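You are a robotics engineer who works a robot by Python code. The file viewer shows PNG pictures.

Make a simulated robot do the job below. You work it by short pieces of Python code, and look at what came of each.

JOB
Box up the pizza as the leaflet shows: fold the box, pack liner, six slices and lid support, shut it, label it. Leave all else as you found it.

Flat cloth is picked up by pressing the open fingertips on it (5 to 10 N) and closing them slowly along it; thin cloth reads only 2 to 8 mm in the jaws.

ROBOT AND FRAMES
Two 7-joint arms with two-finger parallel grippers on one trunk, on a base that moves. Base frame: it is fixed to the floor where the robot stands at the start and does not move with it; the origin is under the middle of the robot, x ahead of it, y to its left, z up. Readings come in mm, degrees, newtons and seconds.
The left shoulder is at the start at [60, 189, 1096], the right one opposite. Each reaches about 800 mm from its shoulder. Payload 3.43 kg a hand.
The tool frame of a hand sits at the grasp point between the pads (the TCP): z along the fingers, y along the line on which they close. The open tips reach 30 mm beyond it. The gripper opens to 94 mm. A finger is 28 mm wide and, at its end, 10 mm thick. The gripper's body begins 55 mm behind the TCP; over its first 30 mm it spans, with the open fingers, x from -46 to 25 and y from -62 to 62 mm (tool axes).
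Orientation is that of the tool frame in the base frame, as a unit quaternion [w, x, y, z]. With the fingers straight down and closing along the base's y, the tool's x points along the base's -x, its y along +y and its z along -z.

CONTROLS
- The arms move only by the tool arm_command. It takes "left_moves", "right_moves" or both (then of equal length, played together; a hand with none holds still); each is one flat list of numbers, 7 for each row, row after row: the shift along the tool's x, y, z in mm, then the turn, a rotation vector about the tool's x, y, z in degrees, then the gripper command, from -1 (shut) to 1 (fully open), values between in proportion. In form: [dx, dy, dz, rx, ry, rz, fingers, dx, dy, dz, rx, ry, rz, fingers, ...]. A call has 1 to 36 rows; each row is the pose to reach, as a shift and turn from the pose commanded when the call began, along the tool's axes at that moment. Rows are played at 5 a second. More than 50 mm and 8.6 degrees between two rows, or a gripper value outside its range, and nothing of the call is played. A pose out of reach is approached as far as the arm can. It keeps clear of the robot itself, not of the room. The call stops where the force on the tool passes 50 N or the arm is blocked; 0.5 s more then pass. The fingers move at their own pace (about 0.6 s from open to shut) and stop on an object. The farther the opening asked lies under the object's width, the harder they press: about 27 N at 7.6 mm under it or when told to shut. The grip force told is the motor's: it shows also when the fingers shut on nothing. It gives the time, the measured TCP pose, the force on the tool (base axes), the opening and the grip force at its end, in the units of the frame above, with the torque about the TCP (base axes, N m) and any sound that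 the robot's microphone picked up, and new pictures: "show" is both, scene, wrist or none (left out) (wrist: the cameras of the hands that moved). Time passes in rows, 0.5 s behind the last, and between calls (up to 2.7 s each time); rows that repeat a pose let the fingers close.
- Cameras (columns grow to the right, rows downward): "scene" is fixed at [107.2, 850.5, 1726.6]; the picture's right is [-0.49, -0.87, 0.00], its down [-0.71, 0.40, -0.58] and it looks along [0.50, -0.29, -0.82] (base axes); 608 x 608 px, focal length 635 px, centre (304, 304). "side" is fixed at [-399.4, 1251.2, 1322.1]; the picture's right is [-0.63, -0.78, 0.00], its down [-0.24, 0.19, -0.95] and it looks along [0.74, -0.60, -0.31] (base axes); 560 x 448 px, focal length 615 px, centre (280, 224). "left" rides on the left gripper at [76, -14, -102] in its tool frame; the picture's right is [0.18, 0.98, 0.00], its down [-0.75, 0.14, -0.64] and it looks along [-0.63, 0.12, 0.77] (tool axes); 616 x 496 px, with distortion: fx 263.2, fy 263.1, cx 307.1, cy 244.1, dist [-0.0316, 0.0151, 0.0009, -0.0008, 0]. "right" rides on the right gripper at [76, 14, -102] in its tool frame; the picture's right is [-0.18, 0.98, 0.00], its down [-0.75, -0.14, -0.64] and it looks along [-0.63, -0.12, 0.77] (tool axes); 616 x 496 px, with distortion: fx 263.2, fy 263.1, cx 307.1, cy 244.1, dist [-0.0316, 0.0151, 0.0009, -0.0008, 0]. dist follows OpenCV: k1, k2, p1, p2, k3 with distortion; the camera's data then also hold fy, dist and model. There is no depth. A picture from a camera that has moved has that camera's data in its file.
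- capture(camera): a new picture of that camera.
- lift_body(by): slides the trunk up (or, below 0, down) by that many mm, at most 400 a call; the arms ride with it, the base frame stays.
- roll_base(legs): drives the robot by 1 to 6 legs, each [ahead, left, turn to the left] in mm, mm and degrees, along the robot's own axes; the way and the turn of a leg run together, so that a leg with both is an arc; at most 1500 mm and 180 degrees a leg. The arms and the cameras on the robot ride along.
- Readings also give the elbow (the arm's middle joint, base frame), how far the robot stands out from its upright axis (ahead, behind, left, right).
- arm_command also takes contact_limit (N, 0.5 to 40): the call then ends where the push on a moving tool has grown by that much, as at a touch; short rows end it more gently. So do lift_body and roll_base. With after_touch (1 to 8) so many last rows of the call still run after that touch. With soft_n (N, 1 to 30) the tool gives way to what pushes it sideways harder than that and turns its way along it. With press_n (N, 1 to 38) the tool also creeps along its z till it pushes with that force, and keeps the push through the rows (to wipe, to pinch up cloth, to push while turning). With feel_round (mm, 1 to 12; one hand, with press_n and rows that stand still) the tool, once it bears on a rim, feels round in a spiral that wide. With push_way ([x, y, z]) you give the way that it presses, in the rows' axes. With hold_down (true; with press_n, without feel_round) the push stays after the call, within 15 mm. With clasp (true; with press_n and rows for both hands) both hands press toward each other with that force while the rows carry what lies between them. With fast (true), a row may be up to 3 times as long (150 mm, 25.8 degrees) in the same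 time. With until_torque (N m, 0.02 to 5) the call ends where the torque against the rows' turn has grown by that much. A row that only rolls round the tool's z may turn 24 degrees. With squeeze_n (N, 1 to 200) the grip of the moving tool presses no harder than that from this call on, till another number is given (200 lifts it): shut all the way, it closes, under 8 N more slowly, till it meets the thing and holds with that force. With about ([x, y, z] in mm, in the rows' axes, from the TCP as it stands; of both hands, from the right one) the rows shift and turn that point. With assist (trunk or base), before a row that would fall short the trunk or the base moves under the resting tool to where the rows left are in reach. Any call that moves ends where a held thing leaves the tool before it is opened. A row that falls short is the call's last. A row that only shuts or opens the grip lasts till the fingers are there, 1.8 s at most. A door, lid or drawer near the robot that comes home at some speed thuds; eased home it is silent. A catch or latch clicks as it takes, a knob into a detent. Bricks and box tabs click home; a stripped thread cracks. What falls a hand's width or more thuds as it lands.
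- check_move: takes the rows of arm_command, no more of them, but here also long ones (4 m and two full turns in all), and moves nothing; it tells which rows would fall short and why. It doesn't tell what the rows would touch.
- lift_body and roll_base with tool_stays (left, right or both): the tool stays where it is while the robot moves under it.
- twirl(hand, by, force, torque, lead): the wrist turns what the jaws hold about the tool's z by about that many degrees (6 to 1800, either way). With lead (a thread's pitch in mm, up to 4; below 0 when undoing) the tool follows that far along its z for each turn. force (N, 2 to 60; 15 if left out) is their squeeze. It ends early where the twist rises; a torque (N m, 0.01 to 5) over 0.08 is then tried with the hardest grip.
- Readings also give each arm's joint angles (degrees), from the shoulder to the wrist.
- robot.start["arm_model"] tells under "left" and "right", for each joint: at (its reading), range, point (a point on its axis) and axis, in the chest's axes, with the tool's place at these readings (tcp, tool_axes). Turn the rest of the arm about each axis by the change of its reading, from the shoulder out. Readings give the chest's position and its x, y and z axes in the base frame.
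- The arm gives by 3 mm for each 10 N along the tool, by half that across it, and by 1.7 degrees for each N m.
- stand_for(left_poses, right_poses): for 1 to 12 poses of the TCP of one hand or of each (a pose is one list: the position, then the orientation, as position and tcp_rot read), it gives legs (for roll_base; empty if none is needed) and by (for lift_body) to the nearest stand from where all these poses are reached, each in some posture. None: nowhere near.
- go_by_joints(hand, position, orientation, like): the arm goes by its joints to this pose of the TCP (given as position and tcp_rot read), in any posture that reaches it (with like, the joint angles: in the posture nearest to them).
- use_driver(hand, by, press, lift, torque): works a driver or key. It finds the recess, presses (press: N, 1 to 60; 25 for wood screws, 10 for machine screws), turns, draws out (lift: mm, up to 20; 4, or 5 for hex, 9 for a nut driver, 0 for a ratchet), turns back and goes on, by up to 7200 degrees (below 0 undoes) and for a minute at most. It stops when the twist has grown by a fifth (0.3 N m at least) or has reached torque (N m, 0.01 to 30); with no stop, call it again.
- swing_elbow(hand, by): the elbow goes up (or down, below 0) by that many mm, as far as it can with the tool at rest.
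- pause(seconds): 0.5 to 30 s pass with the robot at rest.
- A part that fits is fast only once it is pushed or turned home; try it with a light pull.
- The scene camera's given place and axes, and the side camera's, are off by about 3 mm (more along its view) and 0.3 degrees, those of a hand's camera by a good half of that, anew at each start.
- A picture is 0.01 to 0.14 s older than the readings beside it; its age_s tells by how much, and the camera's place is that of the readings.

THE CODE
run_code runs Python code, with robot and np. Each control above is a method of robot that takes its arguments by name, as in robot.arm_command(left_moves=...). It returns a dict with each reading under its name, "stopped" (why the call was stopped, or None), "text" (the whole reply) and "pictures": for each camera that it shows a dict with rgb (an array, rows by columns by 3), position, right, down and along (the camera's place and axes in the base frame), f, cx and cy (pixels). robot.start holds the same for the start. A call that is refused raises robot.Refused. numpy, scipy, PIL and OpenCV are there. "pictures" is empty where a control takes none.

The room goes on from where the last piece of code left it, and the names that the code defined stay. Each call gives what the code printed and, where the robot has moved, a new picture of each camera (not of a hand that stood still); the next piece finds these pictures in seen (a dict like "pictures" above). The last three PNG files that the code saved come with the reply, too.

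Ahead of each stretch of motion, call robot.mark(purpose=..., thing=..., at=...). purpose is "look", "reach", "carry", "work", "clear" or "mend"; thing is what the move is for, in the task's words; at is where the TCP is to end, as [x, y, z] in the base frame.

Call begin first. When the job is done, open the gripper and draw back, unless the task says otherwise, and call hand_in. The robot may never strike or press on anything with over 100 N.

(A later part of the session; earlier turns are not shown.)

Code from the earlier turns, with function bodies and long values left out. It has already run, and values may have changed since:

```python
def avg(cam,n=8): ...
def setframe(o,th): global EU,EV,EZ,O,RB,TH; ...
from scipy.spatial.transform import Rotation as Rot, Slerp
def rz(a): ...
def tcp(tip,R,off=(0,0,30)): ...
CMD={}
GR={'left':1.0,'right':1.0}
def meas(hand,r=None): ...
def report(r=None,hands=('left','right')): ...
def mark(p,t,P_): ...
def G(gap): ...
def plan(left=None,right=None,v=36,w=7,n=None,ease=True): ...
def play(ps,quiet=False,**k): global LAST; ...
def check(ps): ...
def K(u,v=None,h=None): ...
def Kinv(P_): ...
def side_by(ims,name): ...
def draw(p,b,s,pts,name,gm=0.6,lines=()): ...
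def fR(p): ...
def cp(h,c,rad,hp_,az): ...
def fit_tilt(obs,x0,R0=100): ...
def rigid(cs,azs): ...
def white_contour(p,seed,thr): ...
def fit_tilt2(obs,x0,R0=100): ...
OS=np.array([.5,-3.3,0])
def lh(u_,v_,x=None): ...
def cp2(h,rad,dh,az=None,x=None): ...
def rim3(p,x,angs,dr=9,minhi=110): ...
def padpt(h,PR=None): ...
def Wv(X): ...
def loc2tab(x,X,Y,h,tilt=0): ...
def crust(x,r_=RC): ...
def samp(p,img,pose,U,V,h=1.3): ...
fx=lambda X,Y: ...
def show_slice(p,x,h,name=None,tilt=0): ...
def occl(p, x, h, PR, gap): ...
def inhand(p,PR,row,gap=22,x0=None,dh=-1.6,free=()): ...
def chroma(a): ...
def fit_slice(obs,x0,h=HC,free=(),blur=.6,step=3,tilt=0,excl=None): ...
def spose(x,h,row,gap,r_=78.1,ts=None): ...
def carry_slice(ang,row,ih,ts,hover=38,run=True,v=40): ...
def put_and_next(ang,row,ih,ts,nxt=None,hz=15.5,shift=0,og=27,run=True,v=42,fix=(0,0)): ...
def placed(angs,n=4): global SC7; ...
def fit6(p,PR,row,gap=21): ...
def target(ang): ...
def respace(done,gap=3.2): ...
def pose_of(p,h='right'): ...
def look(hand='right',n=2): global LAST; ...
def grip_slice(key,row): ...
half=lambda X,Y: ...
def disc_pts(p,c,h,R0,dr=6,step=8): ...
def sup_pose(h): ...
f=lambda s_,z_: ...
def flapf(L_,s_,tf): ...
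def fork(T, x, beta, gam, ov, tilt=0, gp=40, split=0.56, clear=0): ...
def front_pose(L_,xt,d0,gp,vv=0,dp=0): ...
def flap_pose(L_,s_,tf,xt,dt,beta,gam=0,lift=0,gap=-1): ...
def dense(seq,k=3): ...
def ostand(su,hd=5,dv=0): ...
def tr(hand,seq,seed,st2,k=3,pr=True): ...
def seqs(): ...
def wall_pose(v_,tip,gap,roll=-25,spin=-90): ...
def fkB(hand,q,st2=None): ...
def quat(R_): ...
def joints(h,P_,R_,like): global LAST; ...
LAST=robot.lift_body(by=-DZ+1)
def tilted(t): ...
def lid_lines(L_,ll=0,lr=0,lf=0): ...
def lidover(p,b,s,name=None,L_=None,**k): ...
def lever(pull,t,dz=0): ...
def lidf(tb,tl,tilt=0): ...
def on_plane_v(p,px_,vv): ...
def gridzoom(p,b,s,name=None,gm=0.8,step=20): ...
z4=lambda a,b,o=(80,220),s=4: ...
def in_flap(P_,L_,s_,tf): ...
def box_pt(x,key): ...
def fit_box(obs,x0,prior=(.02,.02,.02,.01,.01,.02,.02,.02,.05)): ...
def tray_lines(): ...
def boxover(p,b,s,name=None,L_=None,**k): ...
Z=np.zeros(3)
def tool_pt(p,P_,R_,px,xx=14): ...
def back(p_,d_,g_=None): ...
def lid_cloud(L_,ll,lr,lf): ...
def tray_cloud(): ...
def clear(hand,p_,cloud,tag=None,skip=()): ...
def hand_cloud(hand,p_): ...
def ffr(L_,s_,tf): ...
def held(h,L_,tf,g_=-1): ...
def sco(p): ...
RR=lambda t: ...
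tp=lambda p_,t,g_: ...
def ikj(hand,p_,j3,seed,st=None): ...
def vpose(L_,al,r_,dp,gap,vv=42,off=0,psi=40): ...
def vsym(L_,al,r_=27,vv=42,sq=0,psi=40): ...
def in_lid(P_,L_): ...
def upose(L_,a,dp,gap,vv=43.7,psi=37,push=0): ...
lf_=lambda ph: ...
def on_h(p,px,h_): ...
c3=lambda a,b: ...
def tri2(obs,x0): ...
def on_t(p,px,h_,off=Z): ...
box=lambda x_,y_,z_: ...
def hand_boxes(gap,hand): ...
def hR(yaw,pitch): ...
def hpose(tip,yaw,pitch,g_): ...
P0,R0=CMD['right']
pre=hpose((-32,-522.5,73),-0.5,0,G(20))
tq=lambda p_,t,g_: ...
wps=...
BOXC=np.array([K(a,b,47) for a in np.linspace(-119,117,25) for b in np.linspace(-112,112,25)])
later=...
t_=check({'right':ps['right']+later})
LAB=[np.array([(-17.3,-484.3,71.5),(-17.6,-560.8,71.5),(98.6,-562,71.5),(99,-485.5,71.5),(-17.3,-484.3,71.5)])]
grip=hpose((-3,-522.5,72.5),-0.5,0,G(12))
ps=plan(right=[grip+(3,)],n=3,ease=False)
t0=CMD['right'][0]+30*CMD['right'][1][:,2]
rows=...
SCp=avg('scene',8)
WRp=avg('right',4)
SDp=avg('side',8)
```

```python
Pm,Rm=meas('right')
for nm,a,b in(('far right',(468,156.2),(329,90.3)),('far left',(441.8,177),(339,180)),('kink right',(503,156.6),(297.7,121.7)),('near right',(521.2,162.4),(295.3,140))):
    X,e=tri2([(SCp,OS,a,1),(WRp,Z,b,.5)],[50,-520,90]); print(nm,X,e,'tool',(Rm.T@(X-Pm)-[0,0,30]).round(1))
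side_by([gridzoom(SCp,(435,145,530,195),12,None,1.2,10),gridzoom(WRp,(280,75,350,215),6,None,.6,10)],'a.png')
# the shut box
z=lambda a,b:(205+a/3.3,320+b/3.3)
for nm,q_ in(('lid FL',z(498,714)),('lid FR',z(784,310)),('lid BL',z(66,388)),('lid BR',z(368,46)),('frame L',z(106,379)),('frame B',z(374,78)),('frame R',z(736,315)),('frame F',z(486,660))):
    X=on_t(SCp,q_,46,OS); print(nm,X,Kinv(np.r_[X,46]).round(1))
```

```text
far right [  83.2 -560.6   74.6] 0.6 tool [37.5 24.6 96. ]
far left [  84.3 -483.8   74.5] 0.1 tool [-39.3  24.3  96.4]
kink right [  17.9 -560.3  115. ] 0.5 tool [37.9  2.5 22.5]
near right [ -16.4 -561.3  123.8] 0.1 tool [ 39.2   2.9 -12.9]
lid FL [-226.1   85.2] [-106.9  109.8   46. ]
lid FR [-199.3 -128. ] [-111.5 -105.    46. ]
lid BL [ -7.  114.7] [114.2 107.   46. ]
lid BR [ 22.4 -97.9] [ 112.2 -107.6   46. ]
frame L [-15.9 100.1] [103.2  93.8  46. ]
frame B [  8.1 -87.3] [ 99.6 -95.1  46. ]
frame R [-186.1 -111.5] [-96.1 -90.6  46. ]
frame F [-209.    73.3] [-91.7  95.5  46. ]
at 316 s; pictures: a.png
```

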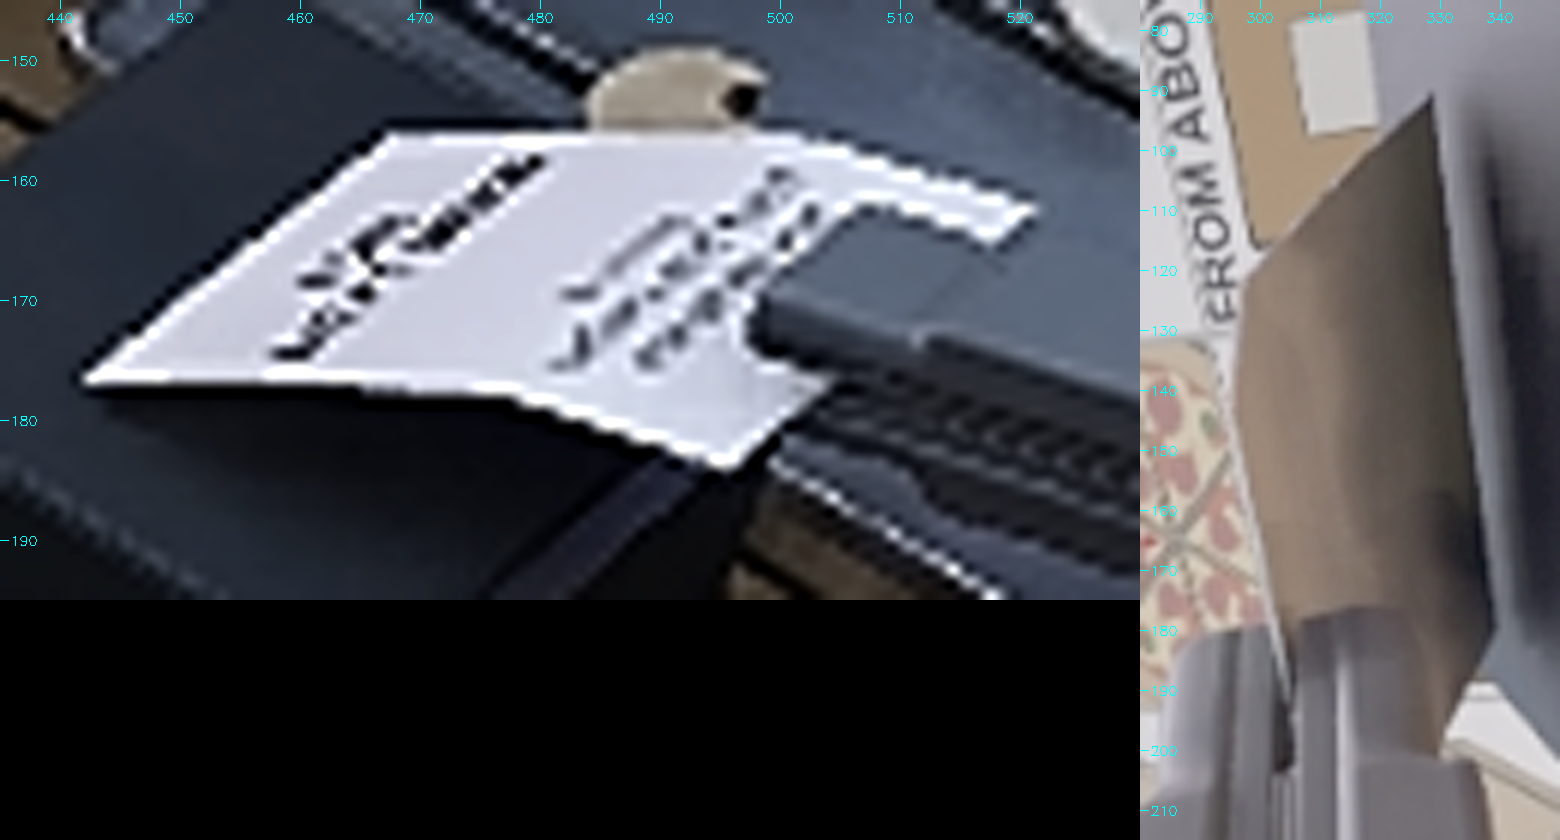

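```python
YAW=7.3; CEN=np.array([-102.3,-6.6,46]); EU=rz(YAW)@[1,0,0]; EV=rz(YAW)@[0,1,0]; EH=np.array([0,0,1.])
FAR=CEN+58*EU
lp=lambda back_,up,pitch,g_=-1,dv=0: hpose(FAR-EU*back_+EH*up+EV*(dv-0.8),YAW,pitch,g_)
pre=lp(86,60,16)
wps=[hpose((-25,-480,140),0,15,-1)+(2.2,),hpose((-115,-90,135),6,16,-1)+(10,),pre+(3.6,)]
ps=plan(right=wps,n=16,ease=True)
fin=[lp(90,38,17),lp(96,22,18),lp(99,11.5,18),lp(125,18,25,G(10))]
t_=check({'right':ps['right']+fin}); print(len(ps['right']),t_[:200]); assert t_.startswith('every')
mark('carry','label',pre[0])
r=play(ps)
SCp=avg('scene',8); WRp=avg('right',4); SDp=avg('side',8)
TG=[np.array([CEN+EU*a+EV*b for a,b in[(58,38.4),(58,-38.4),(-58,-38.4),(-58,38.4),(58,38.4)]])]
side_by([draw(sco(SCp),(270,350,440,500),5,[],None,.9,lines=TG),draw(WRp,(220,0,460,280),3,[],None,.7,lines=TG)],'a.png')
gridzoom(SDp,(200,200,360,320),6,'b.png',.8)
```

```text
17 every row is in reach
t 320.7 stopped: None ["right joints allow a turn about the tool's z of: [280.0, -80.0]", 'stops so far: 1, the hardest at 52 N']
  left tcp [-238.9  286.7  264.3] tip [-213.8  300.2  254.9] z [0.84, 0.45, -0.31] F [-0.7 -0.2  0.4] T [0.0, 0.01, 0.02] gap 93.9 grip 0.1 | cmd-meas [43.8 29.8  0.2] 0.1
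  right tcp [-151.5  -34.6  114.3] tip [-122.9  -31.   105.9] z [0.95, 0.12, -0.28] F [ 0.7 -0.3  0. ] T [-0.0, -0.01, -0.02] gap 0.2 grip 27.0 | cmd-meas [-7.1 20.  -0. ] 0.4
at 321 s; pictures: scene, right, side, a.png, b.png
```

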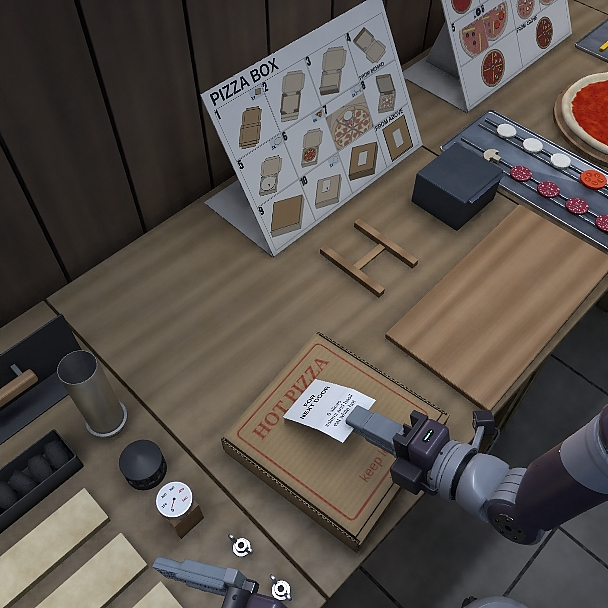

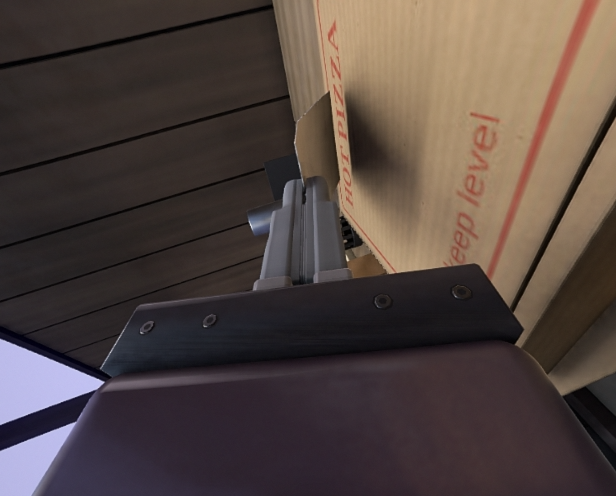

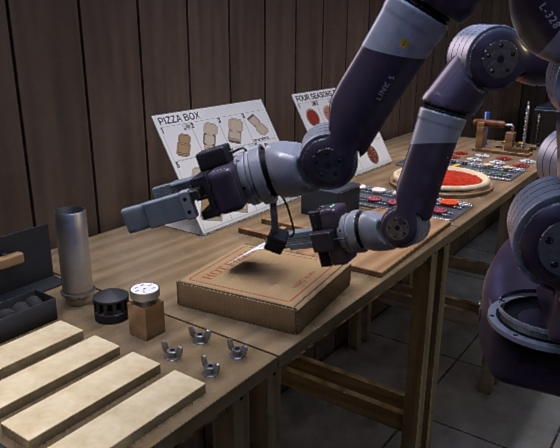

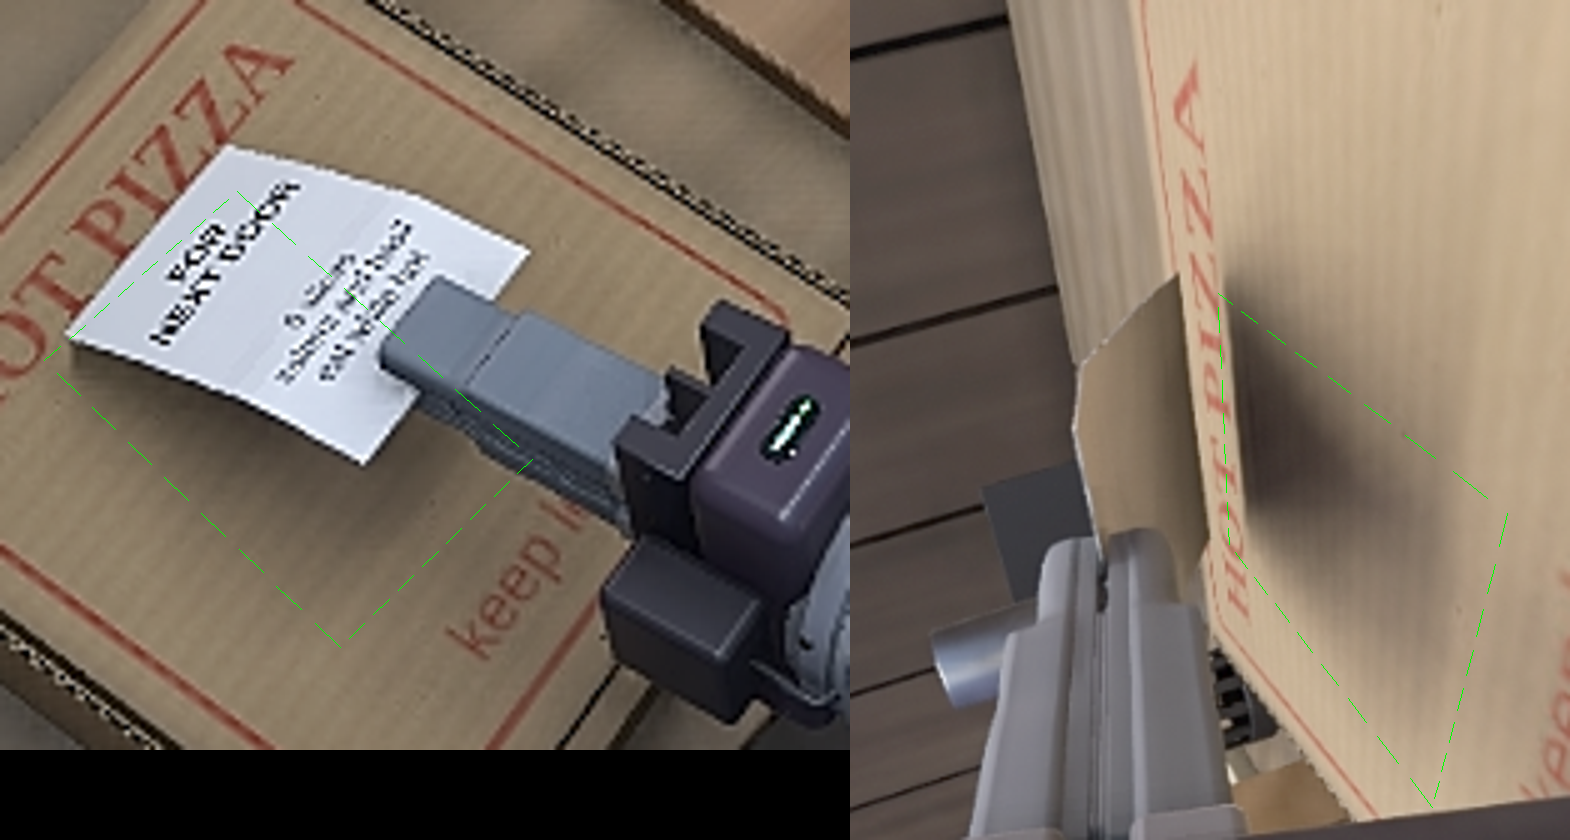

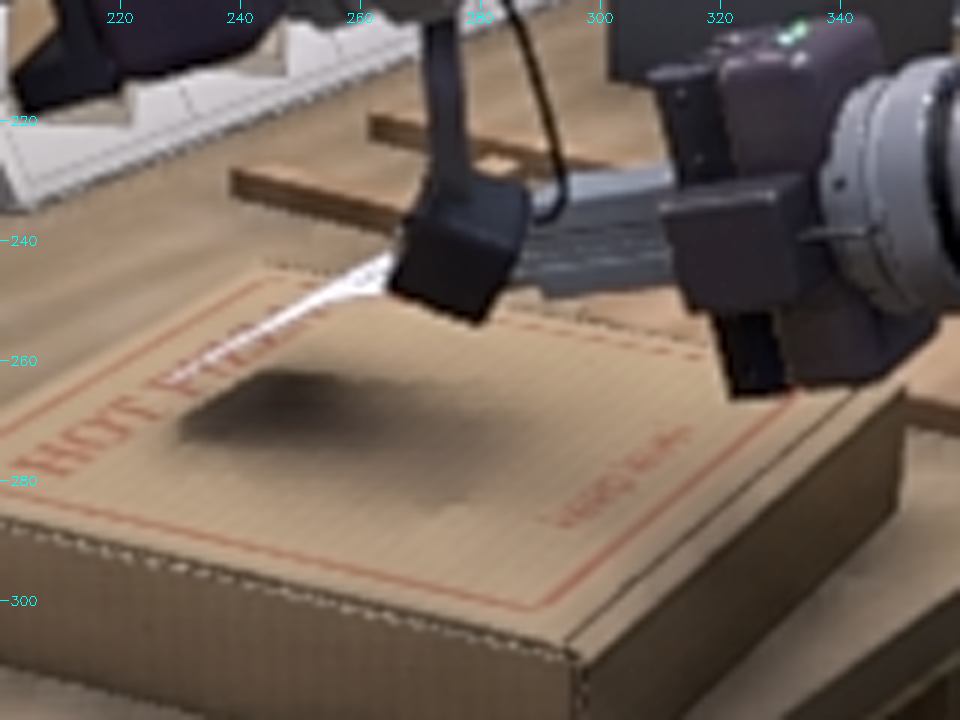

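```python
LU,LV=rz(YAW)@[1,0,0],rz(YAW)@[0,1,0]; EU,EV=RB[:,0].copy(),RB[:,1].copy()
lp=lambda back_,up,pitch,g_=-1,dv=0,dy=0: hpose(FAR-LU*back_+EH*up+LV*(dv-0.8),YAW+dy,pitch,g_)
report()
Pm,Rm=meas('right')
s5=lambda a,b:(270+a/5,350+b/5); w3=lambda a,b:(220+(a-850)/3,b/3)
for nm,a,b in(('far right',s5(229,146),w3(1179,272)),('far left',s5(64,336),w3(1210,545)),('kink right',s5(418,195),w3(1080,366)),('near right',s5(531,251),w3(1074,428))):
    X,e=tri2([(SCp,OS,a,1),(WRp,Z,b,.5)],[-50,0,70]); print(nm,X,e,'rel FAR',(rz(-YAW)@(X-FAR)).round(1),'tool',(Rm.T@(X-Pm)-[0,0,30]).round(1))
FRM=[np.array([CEN+LU*(a+1.5)+LV*b for a,b in[(100.5,96.5),(100.5,-96.5),(-100.5,-96.5),(-100.5,96.5),(100.5,96.5)]])]
TGL=[np.array([CEN+LU*a+LV*b for a,b in[(58,38.4),(58,-38.4),(-58,-38.4),(-58,38.4),(58,38.4)]])]
side_by([draw(sco(SCp),(220,330,450,550),3.6,[],None,.9,lines=TGL+FRM),draw(WRp,(280,0,616,290),2.7,[],None,.7,lines=TGL+FRM)],'a.png')
```

```text
t 320.7 stopped: None ["right joints allow a turn about the tool's z of: [280.0, -80.0]", 'stops so far: 1, the hardest at 52 N']
  left tcp [-196.   317.6  264.3] tip [-170.9  331.1  254.9] z [0.84, 0.45, -0.31] F [-0.7 -0.2  0.4] T [0.0, 0.01, 0.02] gap 93.9 grip 0.1 | cmd-meas [ 0.9 -1.1  0.2] 0.1
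  right tcp [-154.9  -12.8  114.3] tip [-126.3   -9.3  105.9] z [0.95, 0.12, -0.28] F [ 0.7 -0.3  0. ] T [-0.0, -0.01, -0.02] gap 0.2 grip 27.0 | cmd-meas [-3.7 -1.8 -0. ] 0.4
far right [-35.5 -36.5  53.4] 0.7 rel FAR [  4.5 -38.1   7.4] tool [38.2 26.  98. ]
far left [-45.7  39.9  54.6] 0.8 rel FAR [ 4.  38.9  8.6] tool [-38.9  25.2  97. ]
kink right [-98.9 -44.8  96.6] 0.8 rel FAR [-59.5 -38.3  50.6] tool [38.6  2.5 24.5]
near right [-134.5  -49.9  106.4] 0.5 rel FAR [-95.4 -38.9  60.4] tool [ 39.3   3.1 -12.8]
at 321 s; pictures: a.png
```

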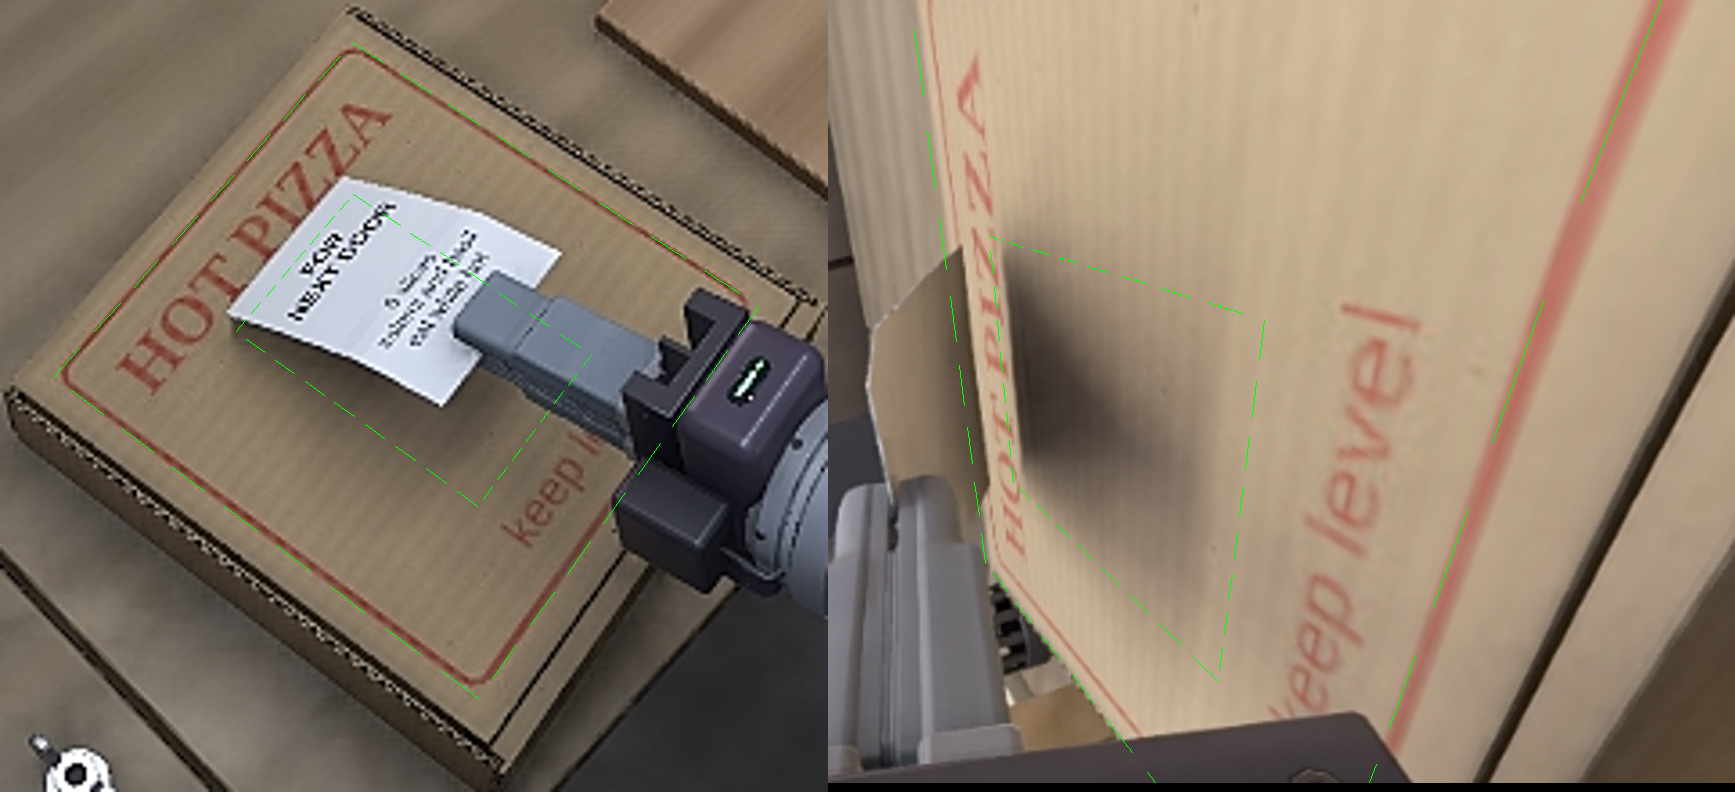

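```python
rows=[lp(b,u_,p_,dv=-0.3) for b,u_,p_ in[(89,55,16),(93.5,47,16.3),(98,38,16.7),(101,29,17.1),(102.8,20,17.5),(103.5,14,18),(103.5,11,18)]]
print([clear('right',p_,np.vstack([BOXC-[0,0,1.5],tray_cloud()]))[:2] for p_ in rows[-2:]],clear('right',rows[-1],tray_cloud()))
mark('carry','label',rows[-1][0])
r=play({'right':rows},contact_limit=6)
SCp=avg('scene',8); WRp=avg('right',4); SDp=avg('side',8)
side_by([draw(sco(SCp),(270,360,430,510),5.5,[],None,.9,lines=TGL),draw(WRp,(240,20,440,280),3.3,[],None,.7,lines=TGL)],'a.png')
gridzoom(SDp,(200,220,360,320),6,'b.png',.8)
```

```text
[(3.8, 'tip+1'), (1.0, 'tip+1')] (16.8, 'body', None)
t 323.4 stopped: None ["right joints allow a turn about the tool's z of: [270.0, -80.0]", 'stops so far: 1, the hardest at 52 N']
  left tcp [-196.   317.6  264.4] tip [-170.9  331.1  255. ] z [0.84, 0.45, -0.31] F [-0.1  0.  -1.2] T [-0.01, -0.05, -0.01] gap 93.9 grip 0.1 | cmd-meas [ 0.9 -1.1  0.1] 0.1
  right tcp [-175.7  -17.6   66.5] tip [-147.4  -13.9   57.2] z [0.94, 0.12, -0.31] F [ 0.5  0.2 -0.2] T [0.15, -0.01, 0.0] gap 0.2 grip 27.2 | cmd-meas [ 0.1  0.5 -0.2] 0.2
at 323 s; pictures: scene, right, side, a.png, b.png
```

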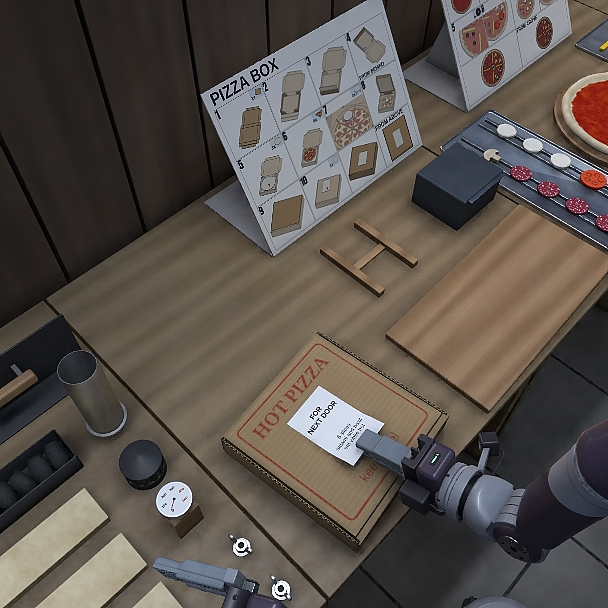

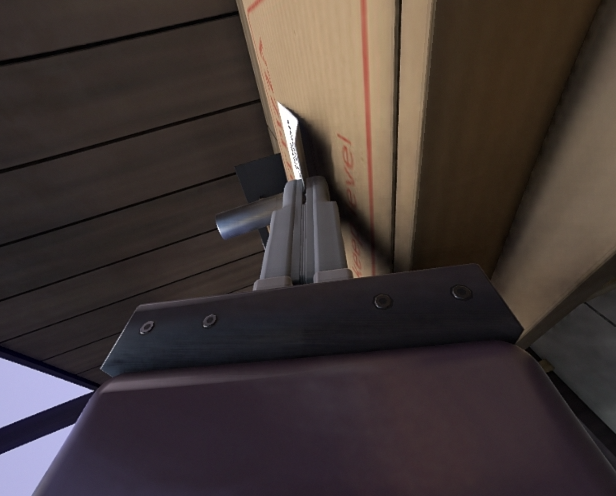

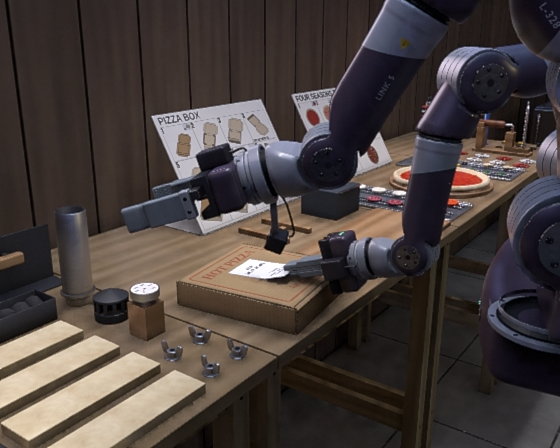

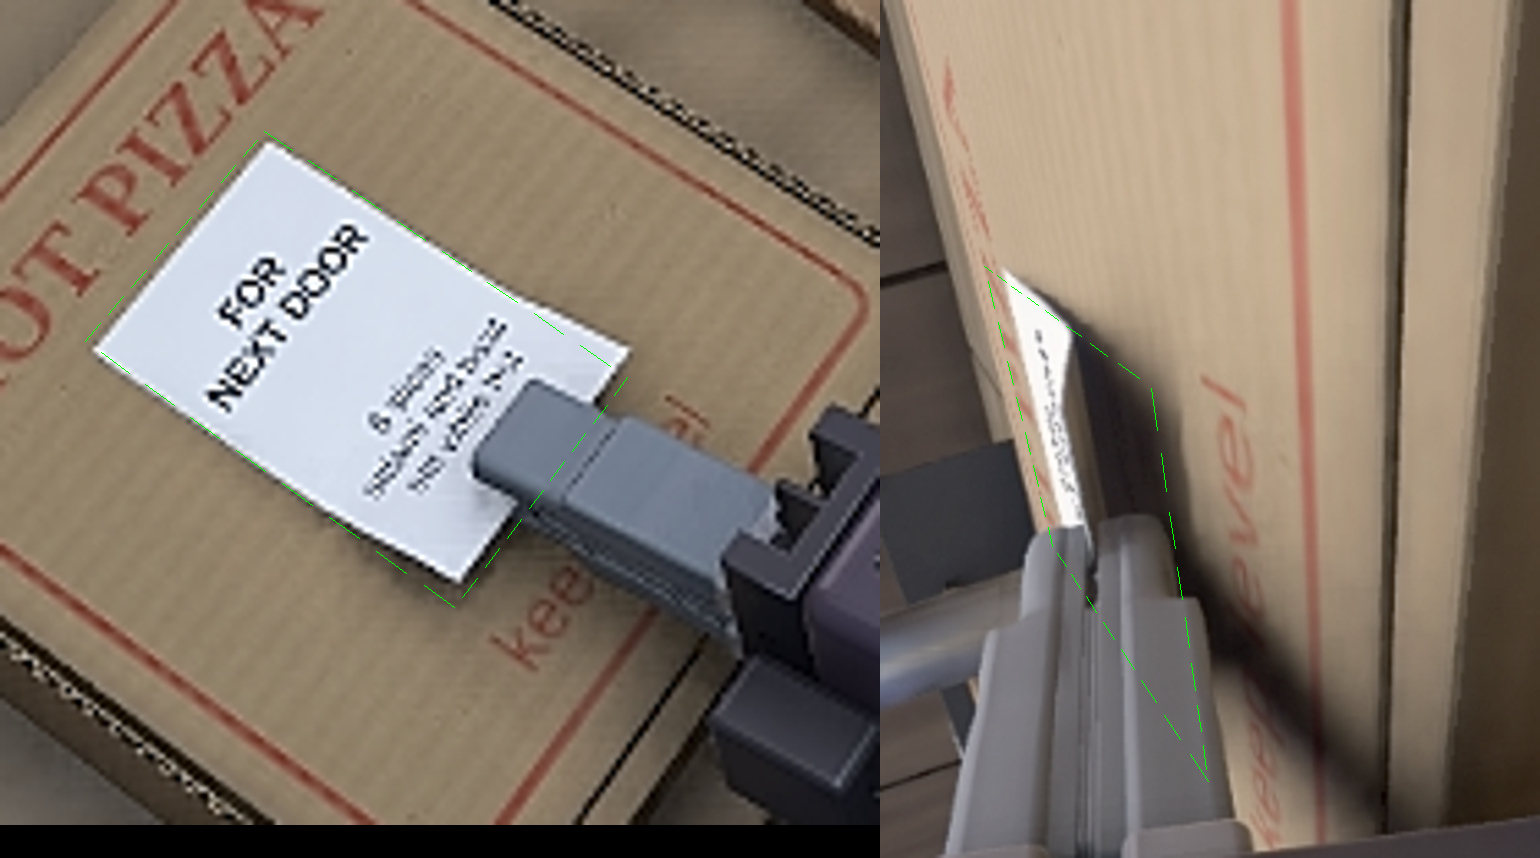

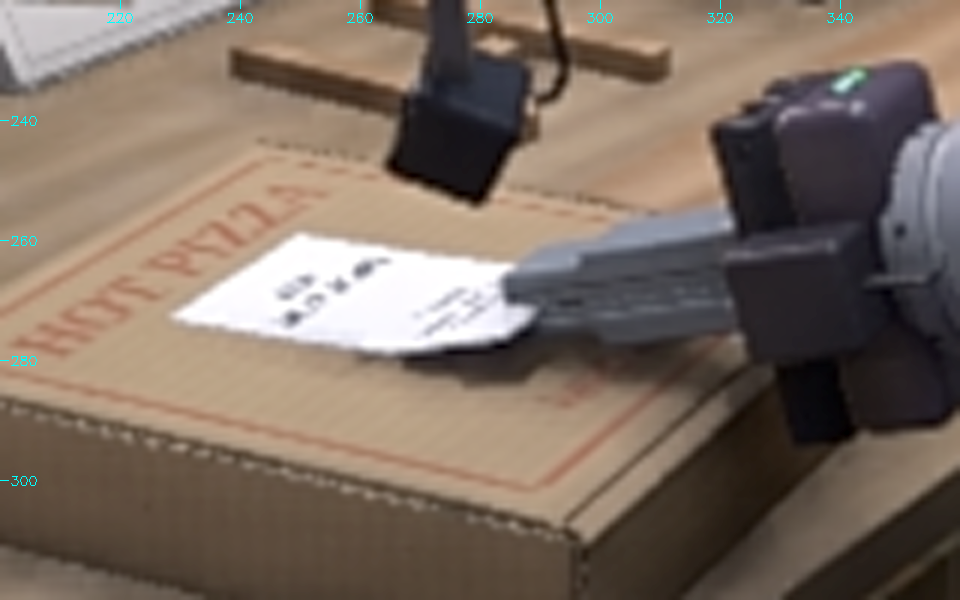

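```python
PP=50
def pp(s_,up,g_=-1,pitch=PP,dv=0):
    R_=hR(YAW,pitch); c=CEN+LU*s_+LV*dv+EH*up   # lowest edge of the lower finger
    return (c-R_@[0,9.7,29.3],R_,g_)
rows=[lp(103.5,13.5,18,G(7),dv=-.3),lp(109,14.5,20,G(8),dv=-.3),lp(117,15,23,G(9),dv=-.3),lp(124,18,27,G(9),dv=-.3)]
old=CMD['right'],GR['right']; CMD['right']=rows[-1][:2]; GR['right']=rows[-1][2]
more=plan(right=[lp(112,38,36,G(4))+(1.5,),pp(10,26,-1,46)+(2,),pp(38,10)+(1.7,)],n=6,ease=False)['right']
CMD['right'],GR['right']=old
ps={'right':rows+more}; t_=check({'right':ps['right']+[pp(38,-2),pp(0,-2),pp(-38,-2)]}); print(len(ps['right']),t_[:200]); assert t_.startswith('every')
print([clear('right',p_,np.vstack([BOXC-[0,0,1.5],tray_cloud()]))[0] for p_ in ps['right']])
mark('clear','label',rows[-1][0])
r=play(ps)
SCp=avg('scene',8); WRp=avg('right',4); SDp=avg('side',8)
side_by([draw(sco(SCp),(270,360,430,510),5.5,[],None,.9,lines=TGL),draw(WRp,(240,20,540,280),3,[],None,.7,lines=TGL)],'a.png')
gridzoom(SDp,(200,220,360,320),6,'b.png',.8)
```

```text
10 every row is in reach
[1.4, 3.3, 3.1, 5.2, 23.2, 28.5, 26.7, 24.5, 18.9, 8.5]
t 325.9 stopped: None ["right joints allow a turn about the tool's z of: [360.0, -40.0]", 'stops so far: 1, the hardest at 52 N']
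  left tcp [-196.4  317.4  264.5] tip [-171.3  330.9  255.1] z [0.84, 0.45, -0.31] F [ 0.1 -0.   0.5] T [0.02, 0.01, -0.02] gap 93.9 grip 0.0 | cmd-meas [ 1.3 -0.9 -0. ] 0.1
  right tcp [-73.8  -3.3  85.9] tip [-54.7  -0.8  62.9] z [0.64, 0.08, -0.77] F [ 0.5 -1.  -0.1] T [0.03, -0.01, 0.02] gap 0.2 grip 21.2 | cmd-meas [-2.1  0.  -1.2] 0.1
at 326 s; pictures: scene, right, side, a.png, b.png
```

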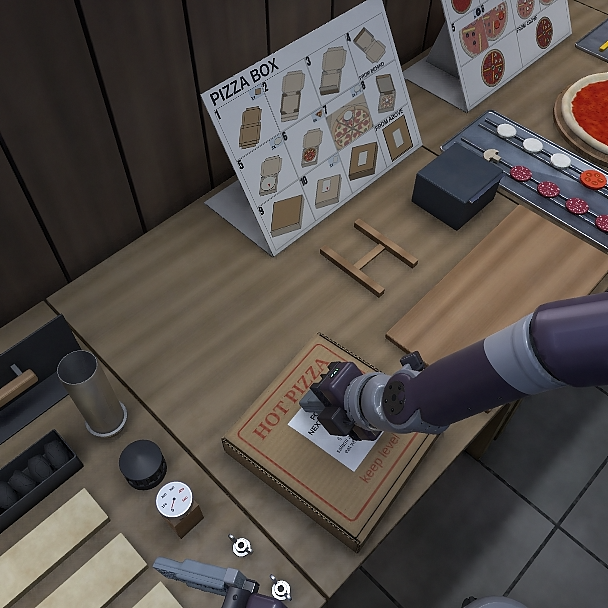

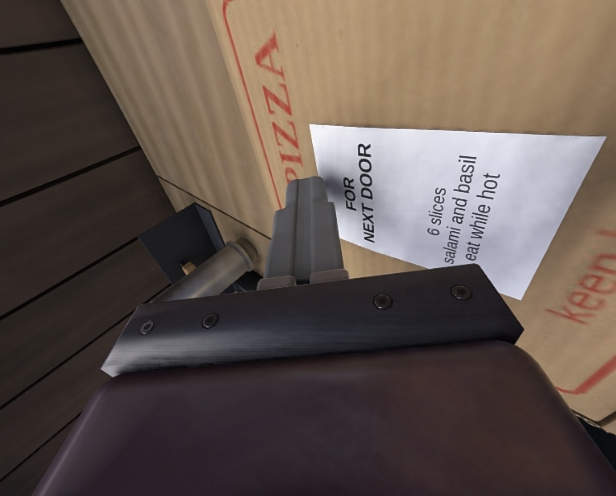

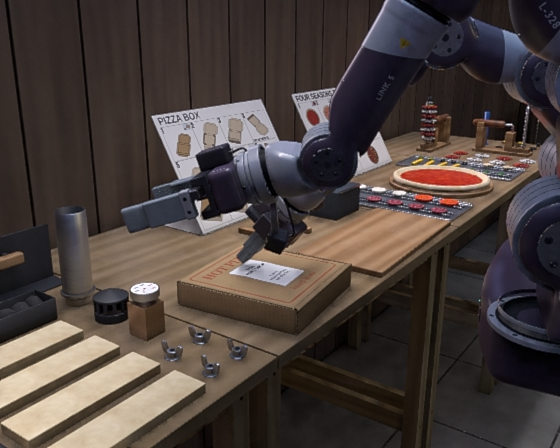

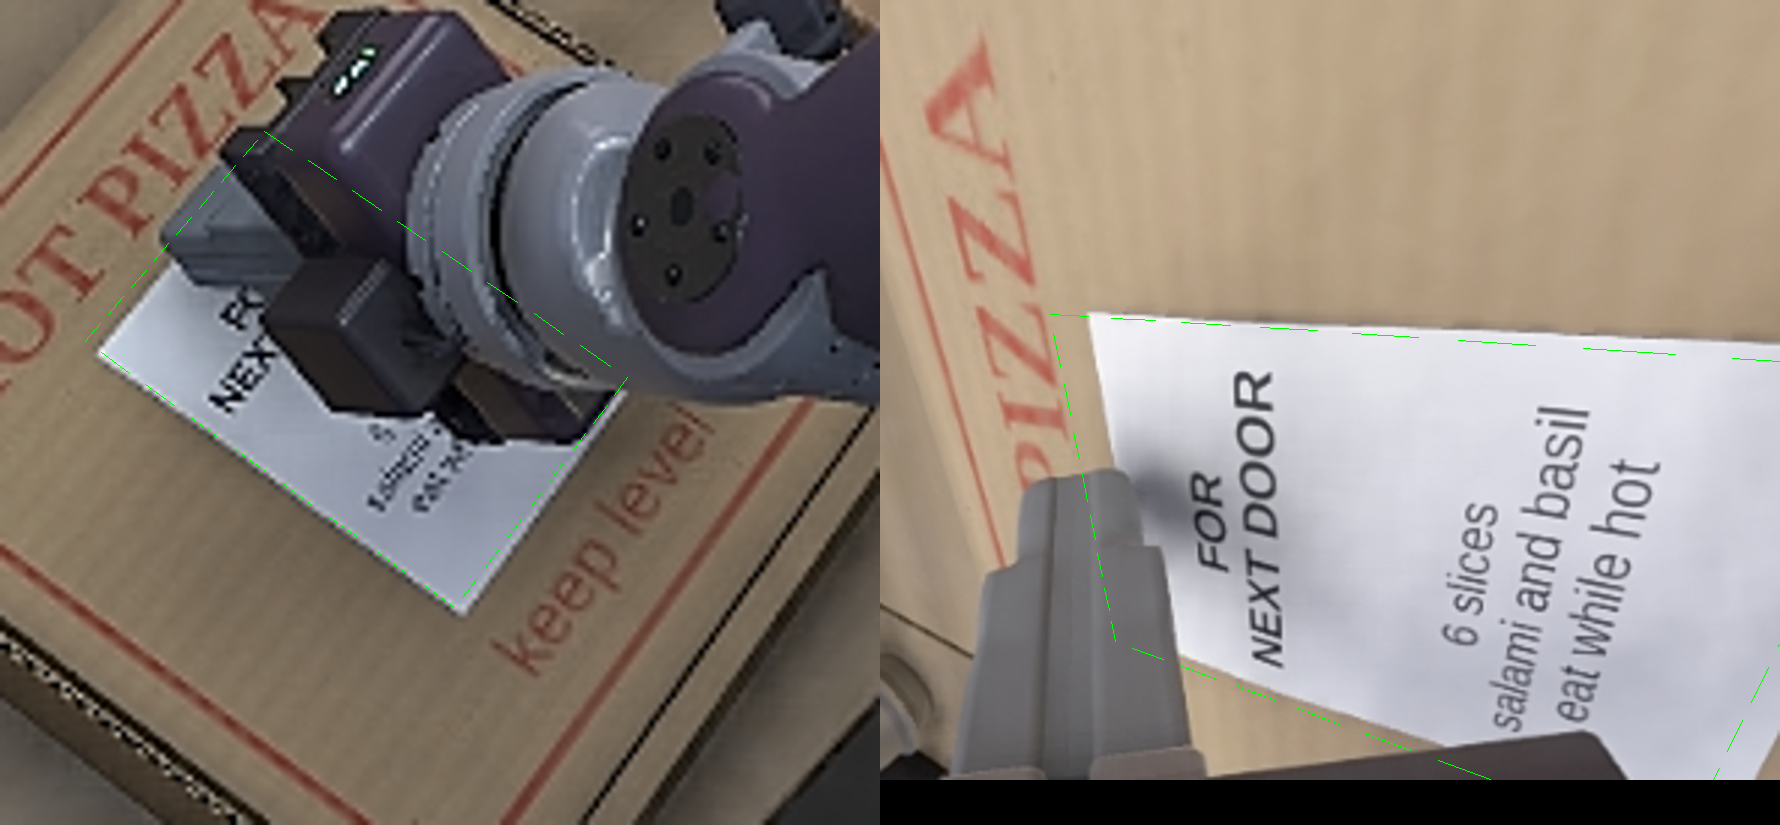

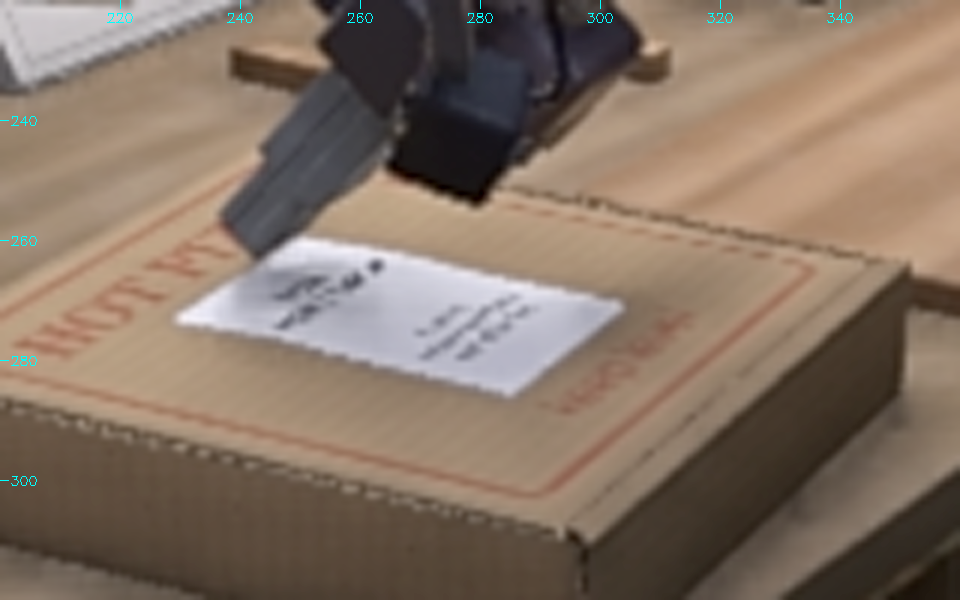

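```python
def edge_h(): Pm,Rm=meas('right'); return (rz(-YAW)@(Pm+Rm@[0,9.7,29.3]-CEN)).round(1)
rows=[pp(36,u_) for u_ in(5,1.5,-0.7,-2.5,-4)]
mark('work','label',rows[-1][0])
r=play({'right':rows},contact_limit=6); print(edge_h()); print(r['text'][-300:])
SDp=avg('side',8); gridzoom(SDp,(240,240,360,340),8,'b.png',.8)
```

```text
t 327.2 stopped: None ["right joints allow a turn about the tool's z of: [360.0, -40.0]", 'stops so far: 1, the hardest at 52 N']
  left tcp [-196.4  317.3  264.6] tip [-171.3  330.8  255.2] z [0.84, 0.45, -0.31] F [-1.3  0.8 -0.1] T [-0.03, -0.02, 0.02] gap 93.9 grip 0.0 | cmd-meas [ 1.3 -0.8 -0.1] 0.1
  right tcp [-77.6  -3.6  73.2] tip [-58.4  -1.1  50.3] z [0.64, 0.08, -0.76] F [-0.  -0.4  3.7] T [-0.04, -0.09, -0.01] gap 0.2 grip 21.0 | cmd-meas [-0.3  0.1 -2.5] 0.3
[36.4 -0.1 -1.4]
0.0]
trunk travel left (down, up): [-686.0, 304.0]
robot x, y, heading: [-89.7, 432.4, 23.6]
stands out: [591.0, 265.0, 373.0, 275.0]
chest position: [-88.7, 432.2, 1114.2]
chest axes: [[0.9173, 0.3981, -0.0008], [-0.3981, 0.9173, -0.0006], [0.0005, 0.0009, 1.0]]
stops so far: 1, the hardest at 52 N
at 327 s; pictures: scene, right, side, b.png
```

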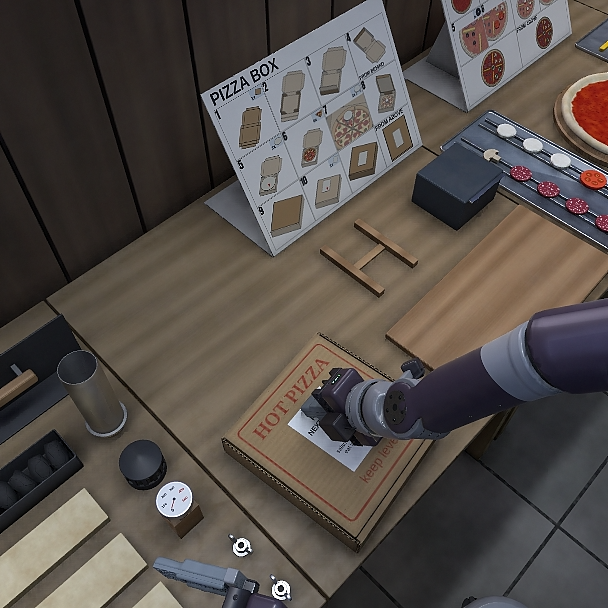

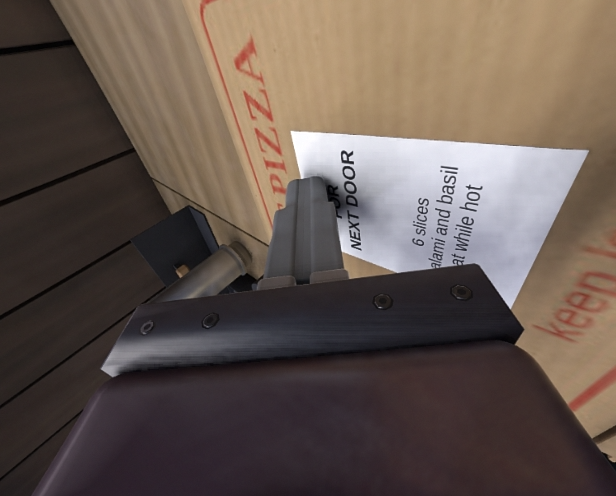

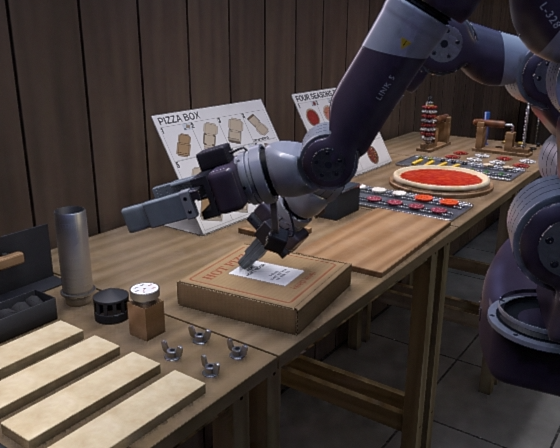

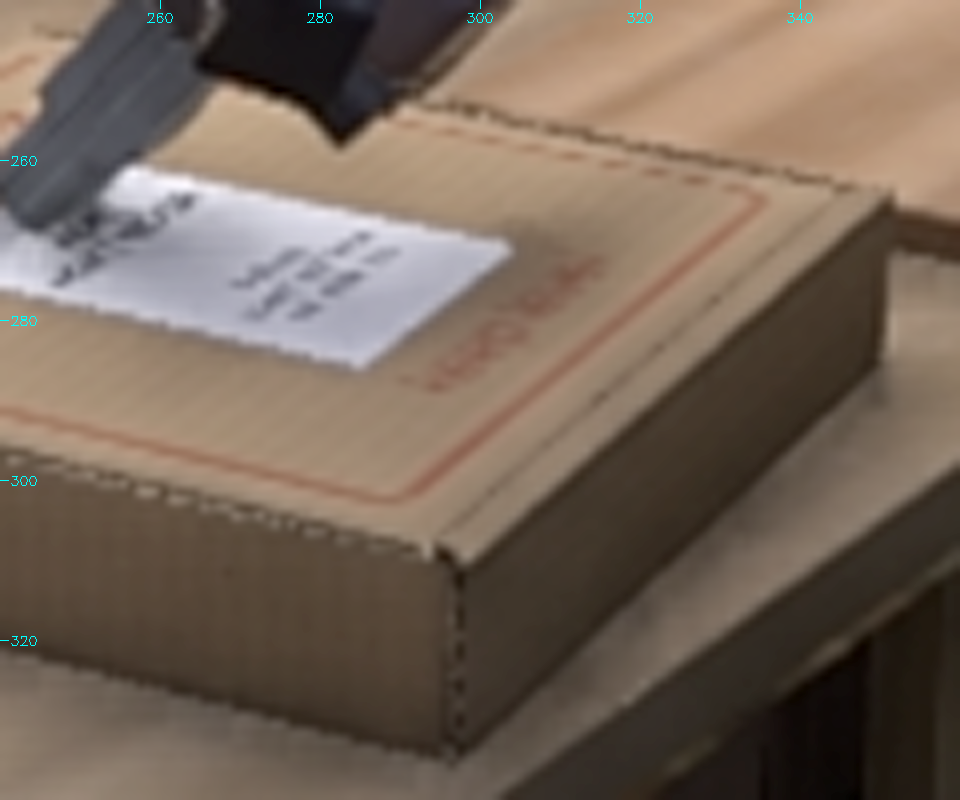

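```python
rows=[pp(36,-5.3),pp(36,-5.3),pp(35.5,2),pp(18,6),pp(-1.5,3),pp(-2.5,-2),pp(-2.5,-5.3)]
mark('work','label',rows[-1][0])
r=play({'right':rows}); print(edge_h())
SDp=avg('side',8); gridzoom(SDp,(240,240,360,340),8,'b.png',.8)
```

```text
t 329.0 stopped: None ["right joints allow a turn about the tool's z of: [360.0, -50.0]", 'stops so far: 1, the hardest at 52 N']
  left tcp [-196.4  317.3  264.6] tip [-171.3  330.8  255.2] z [0.84, 0.45, -0.31] F [ 0.1  0.2 -0.8] T [0.01, 0.02, 0.01] gap 93.9 grip 0.1 | cmd-meas [ 1.3 -0.8 -0.1] 0.1
  right tcp [-115.   -10.2   72.9] tip [-95.8  -7.8  50. ] z [0.64, 0.08, -0.76] F [-0.5 -0.3  6.5] T [-0.01, -0.06, 0.0] gap 0.2 grip 20.9 | cmd-meas [-1.   1.9 -3.5] 0.4
[-1.5 -2.  -1.7]
at 329 s; pictures: scene, right, side, b.png
```

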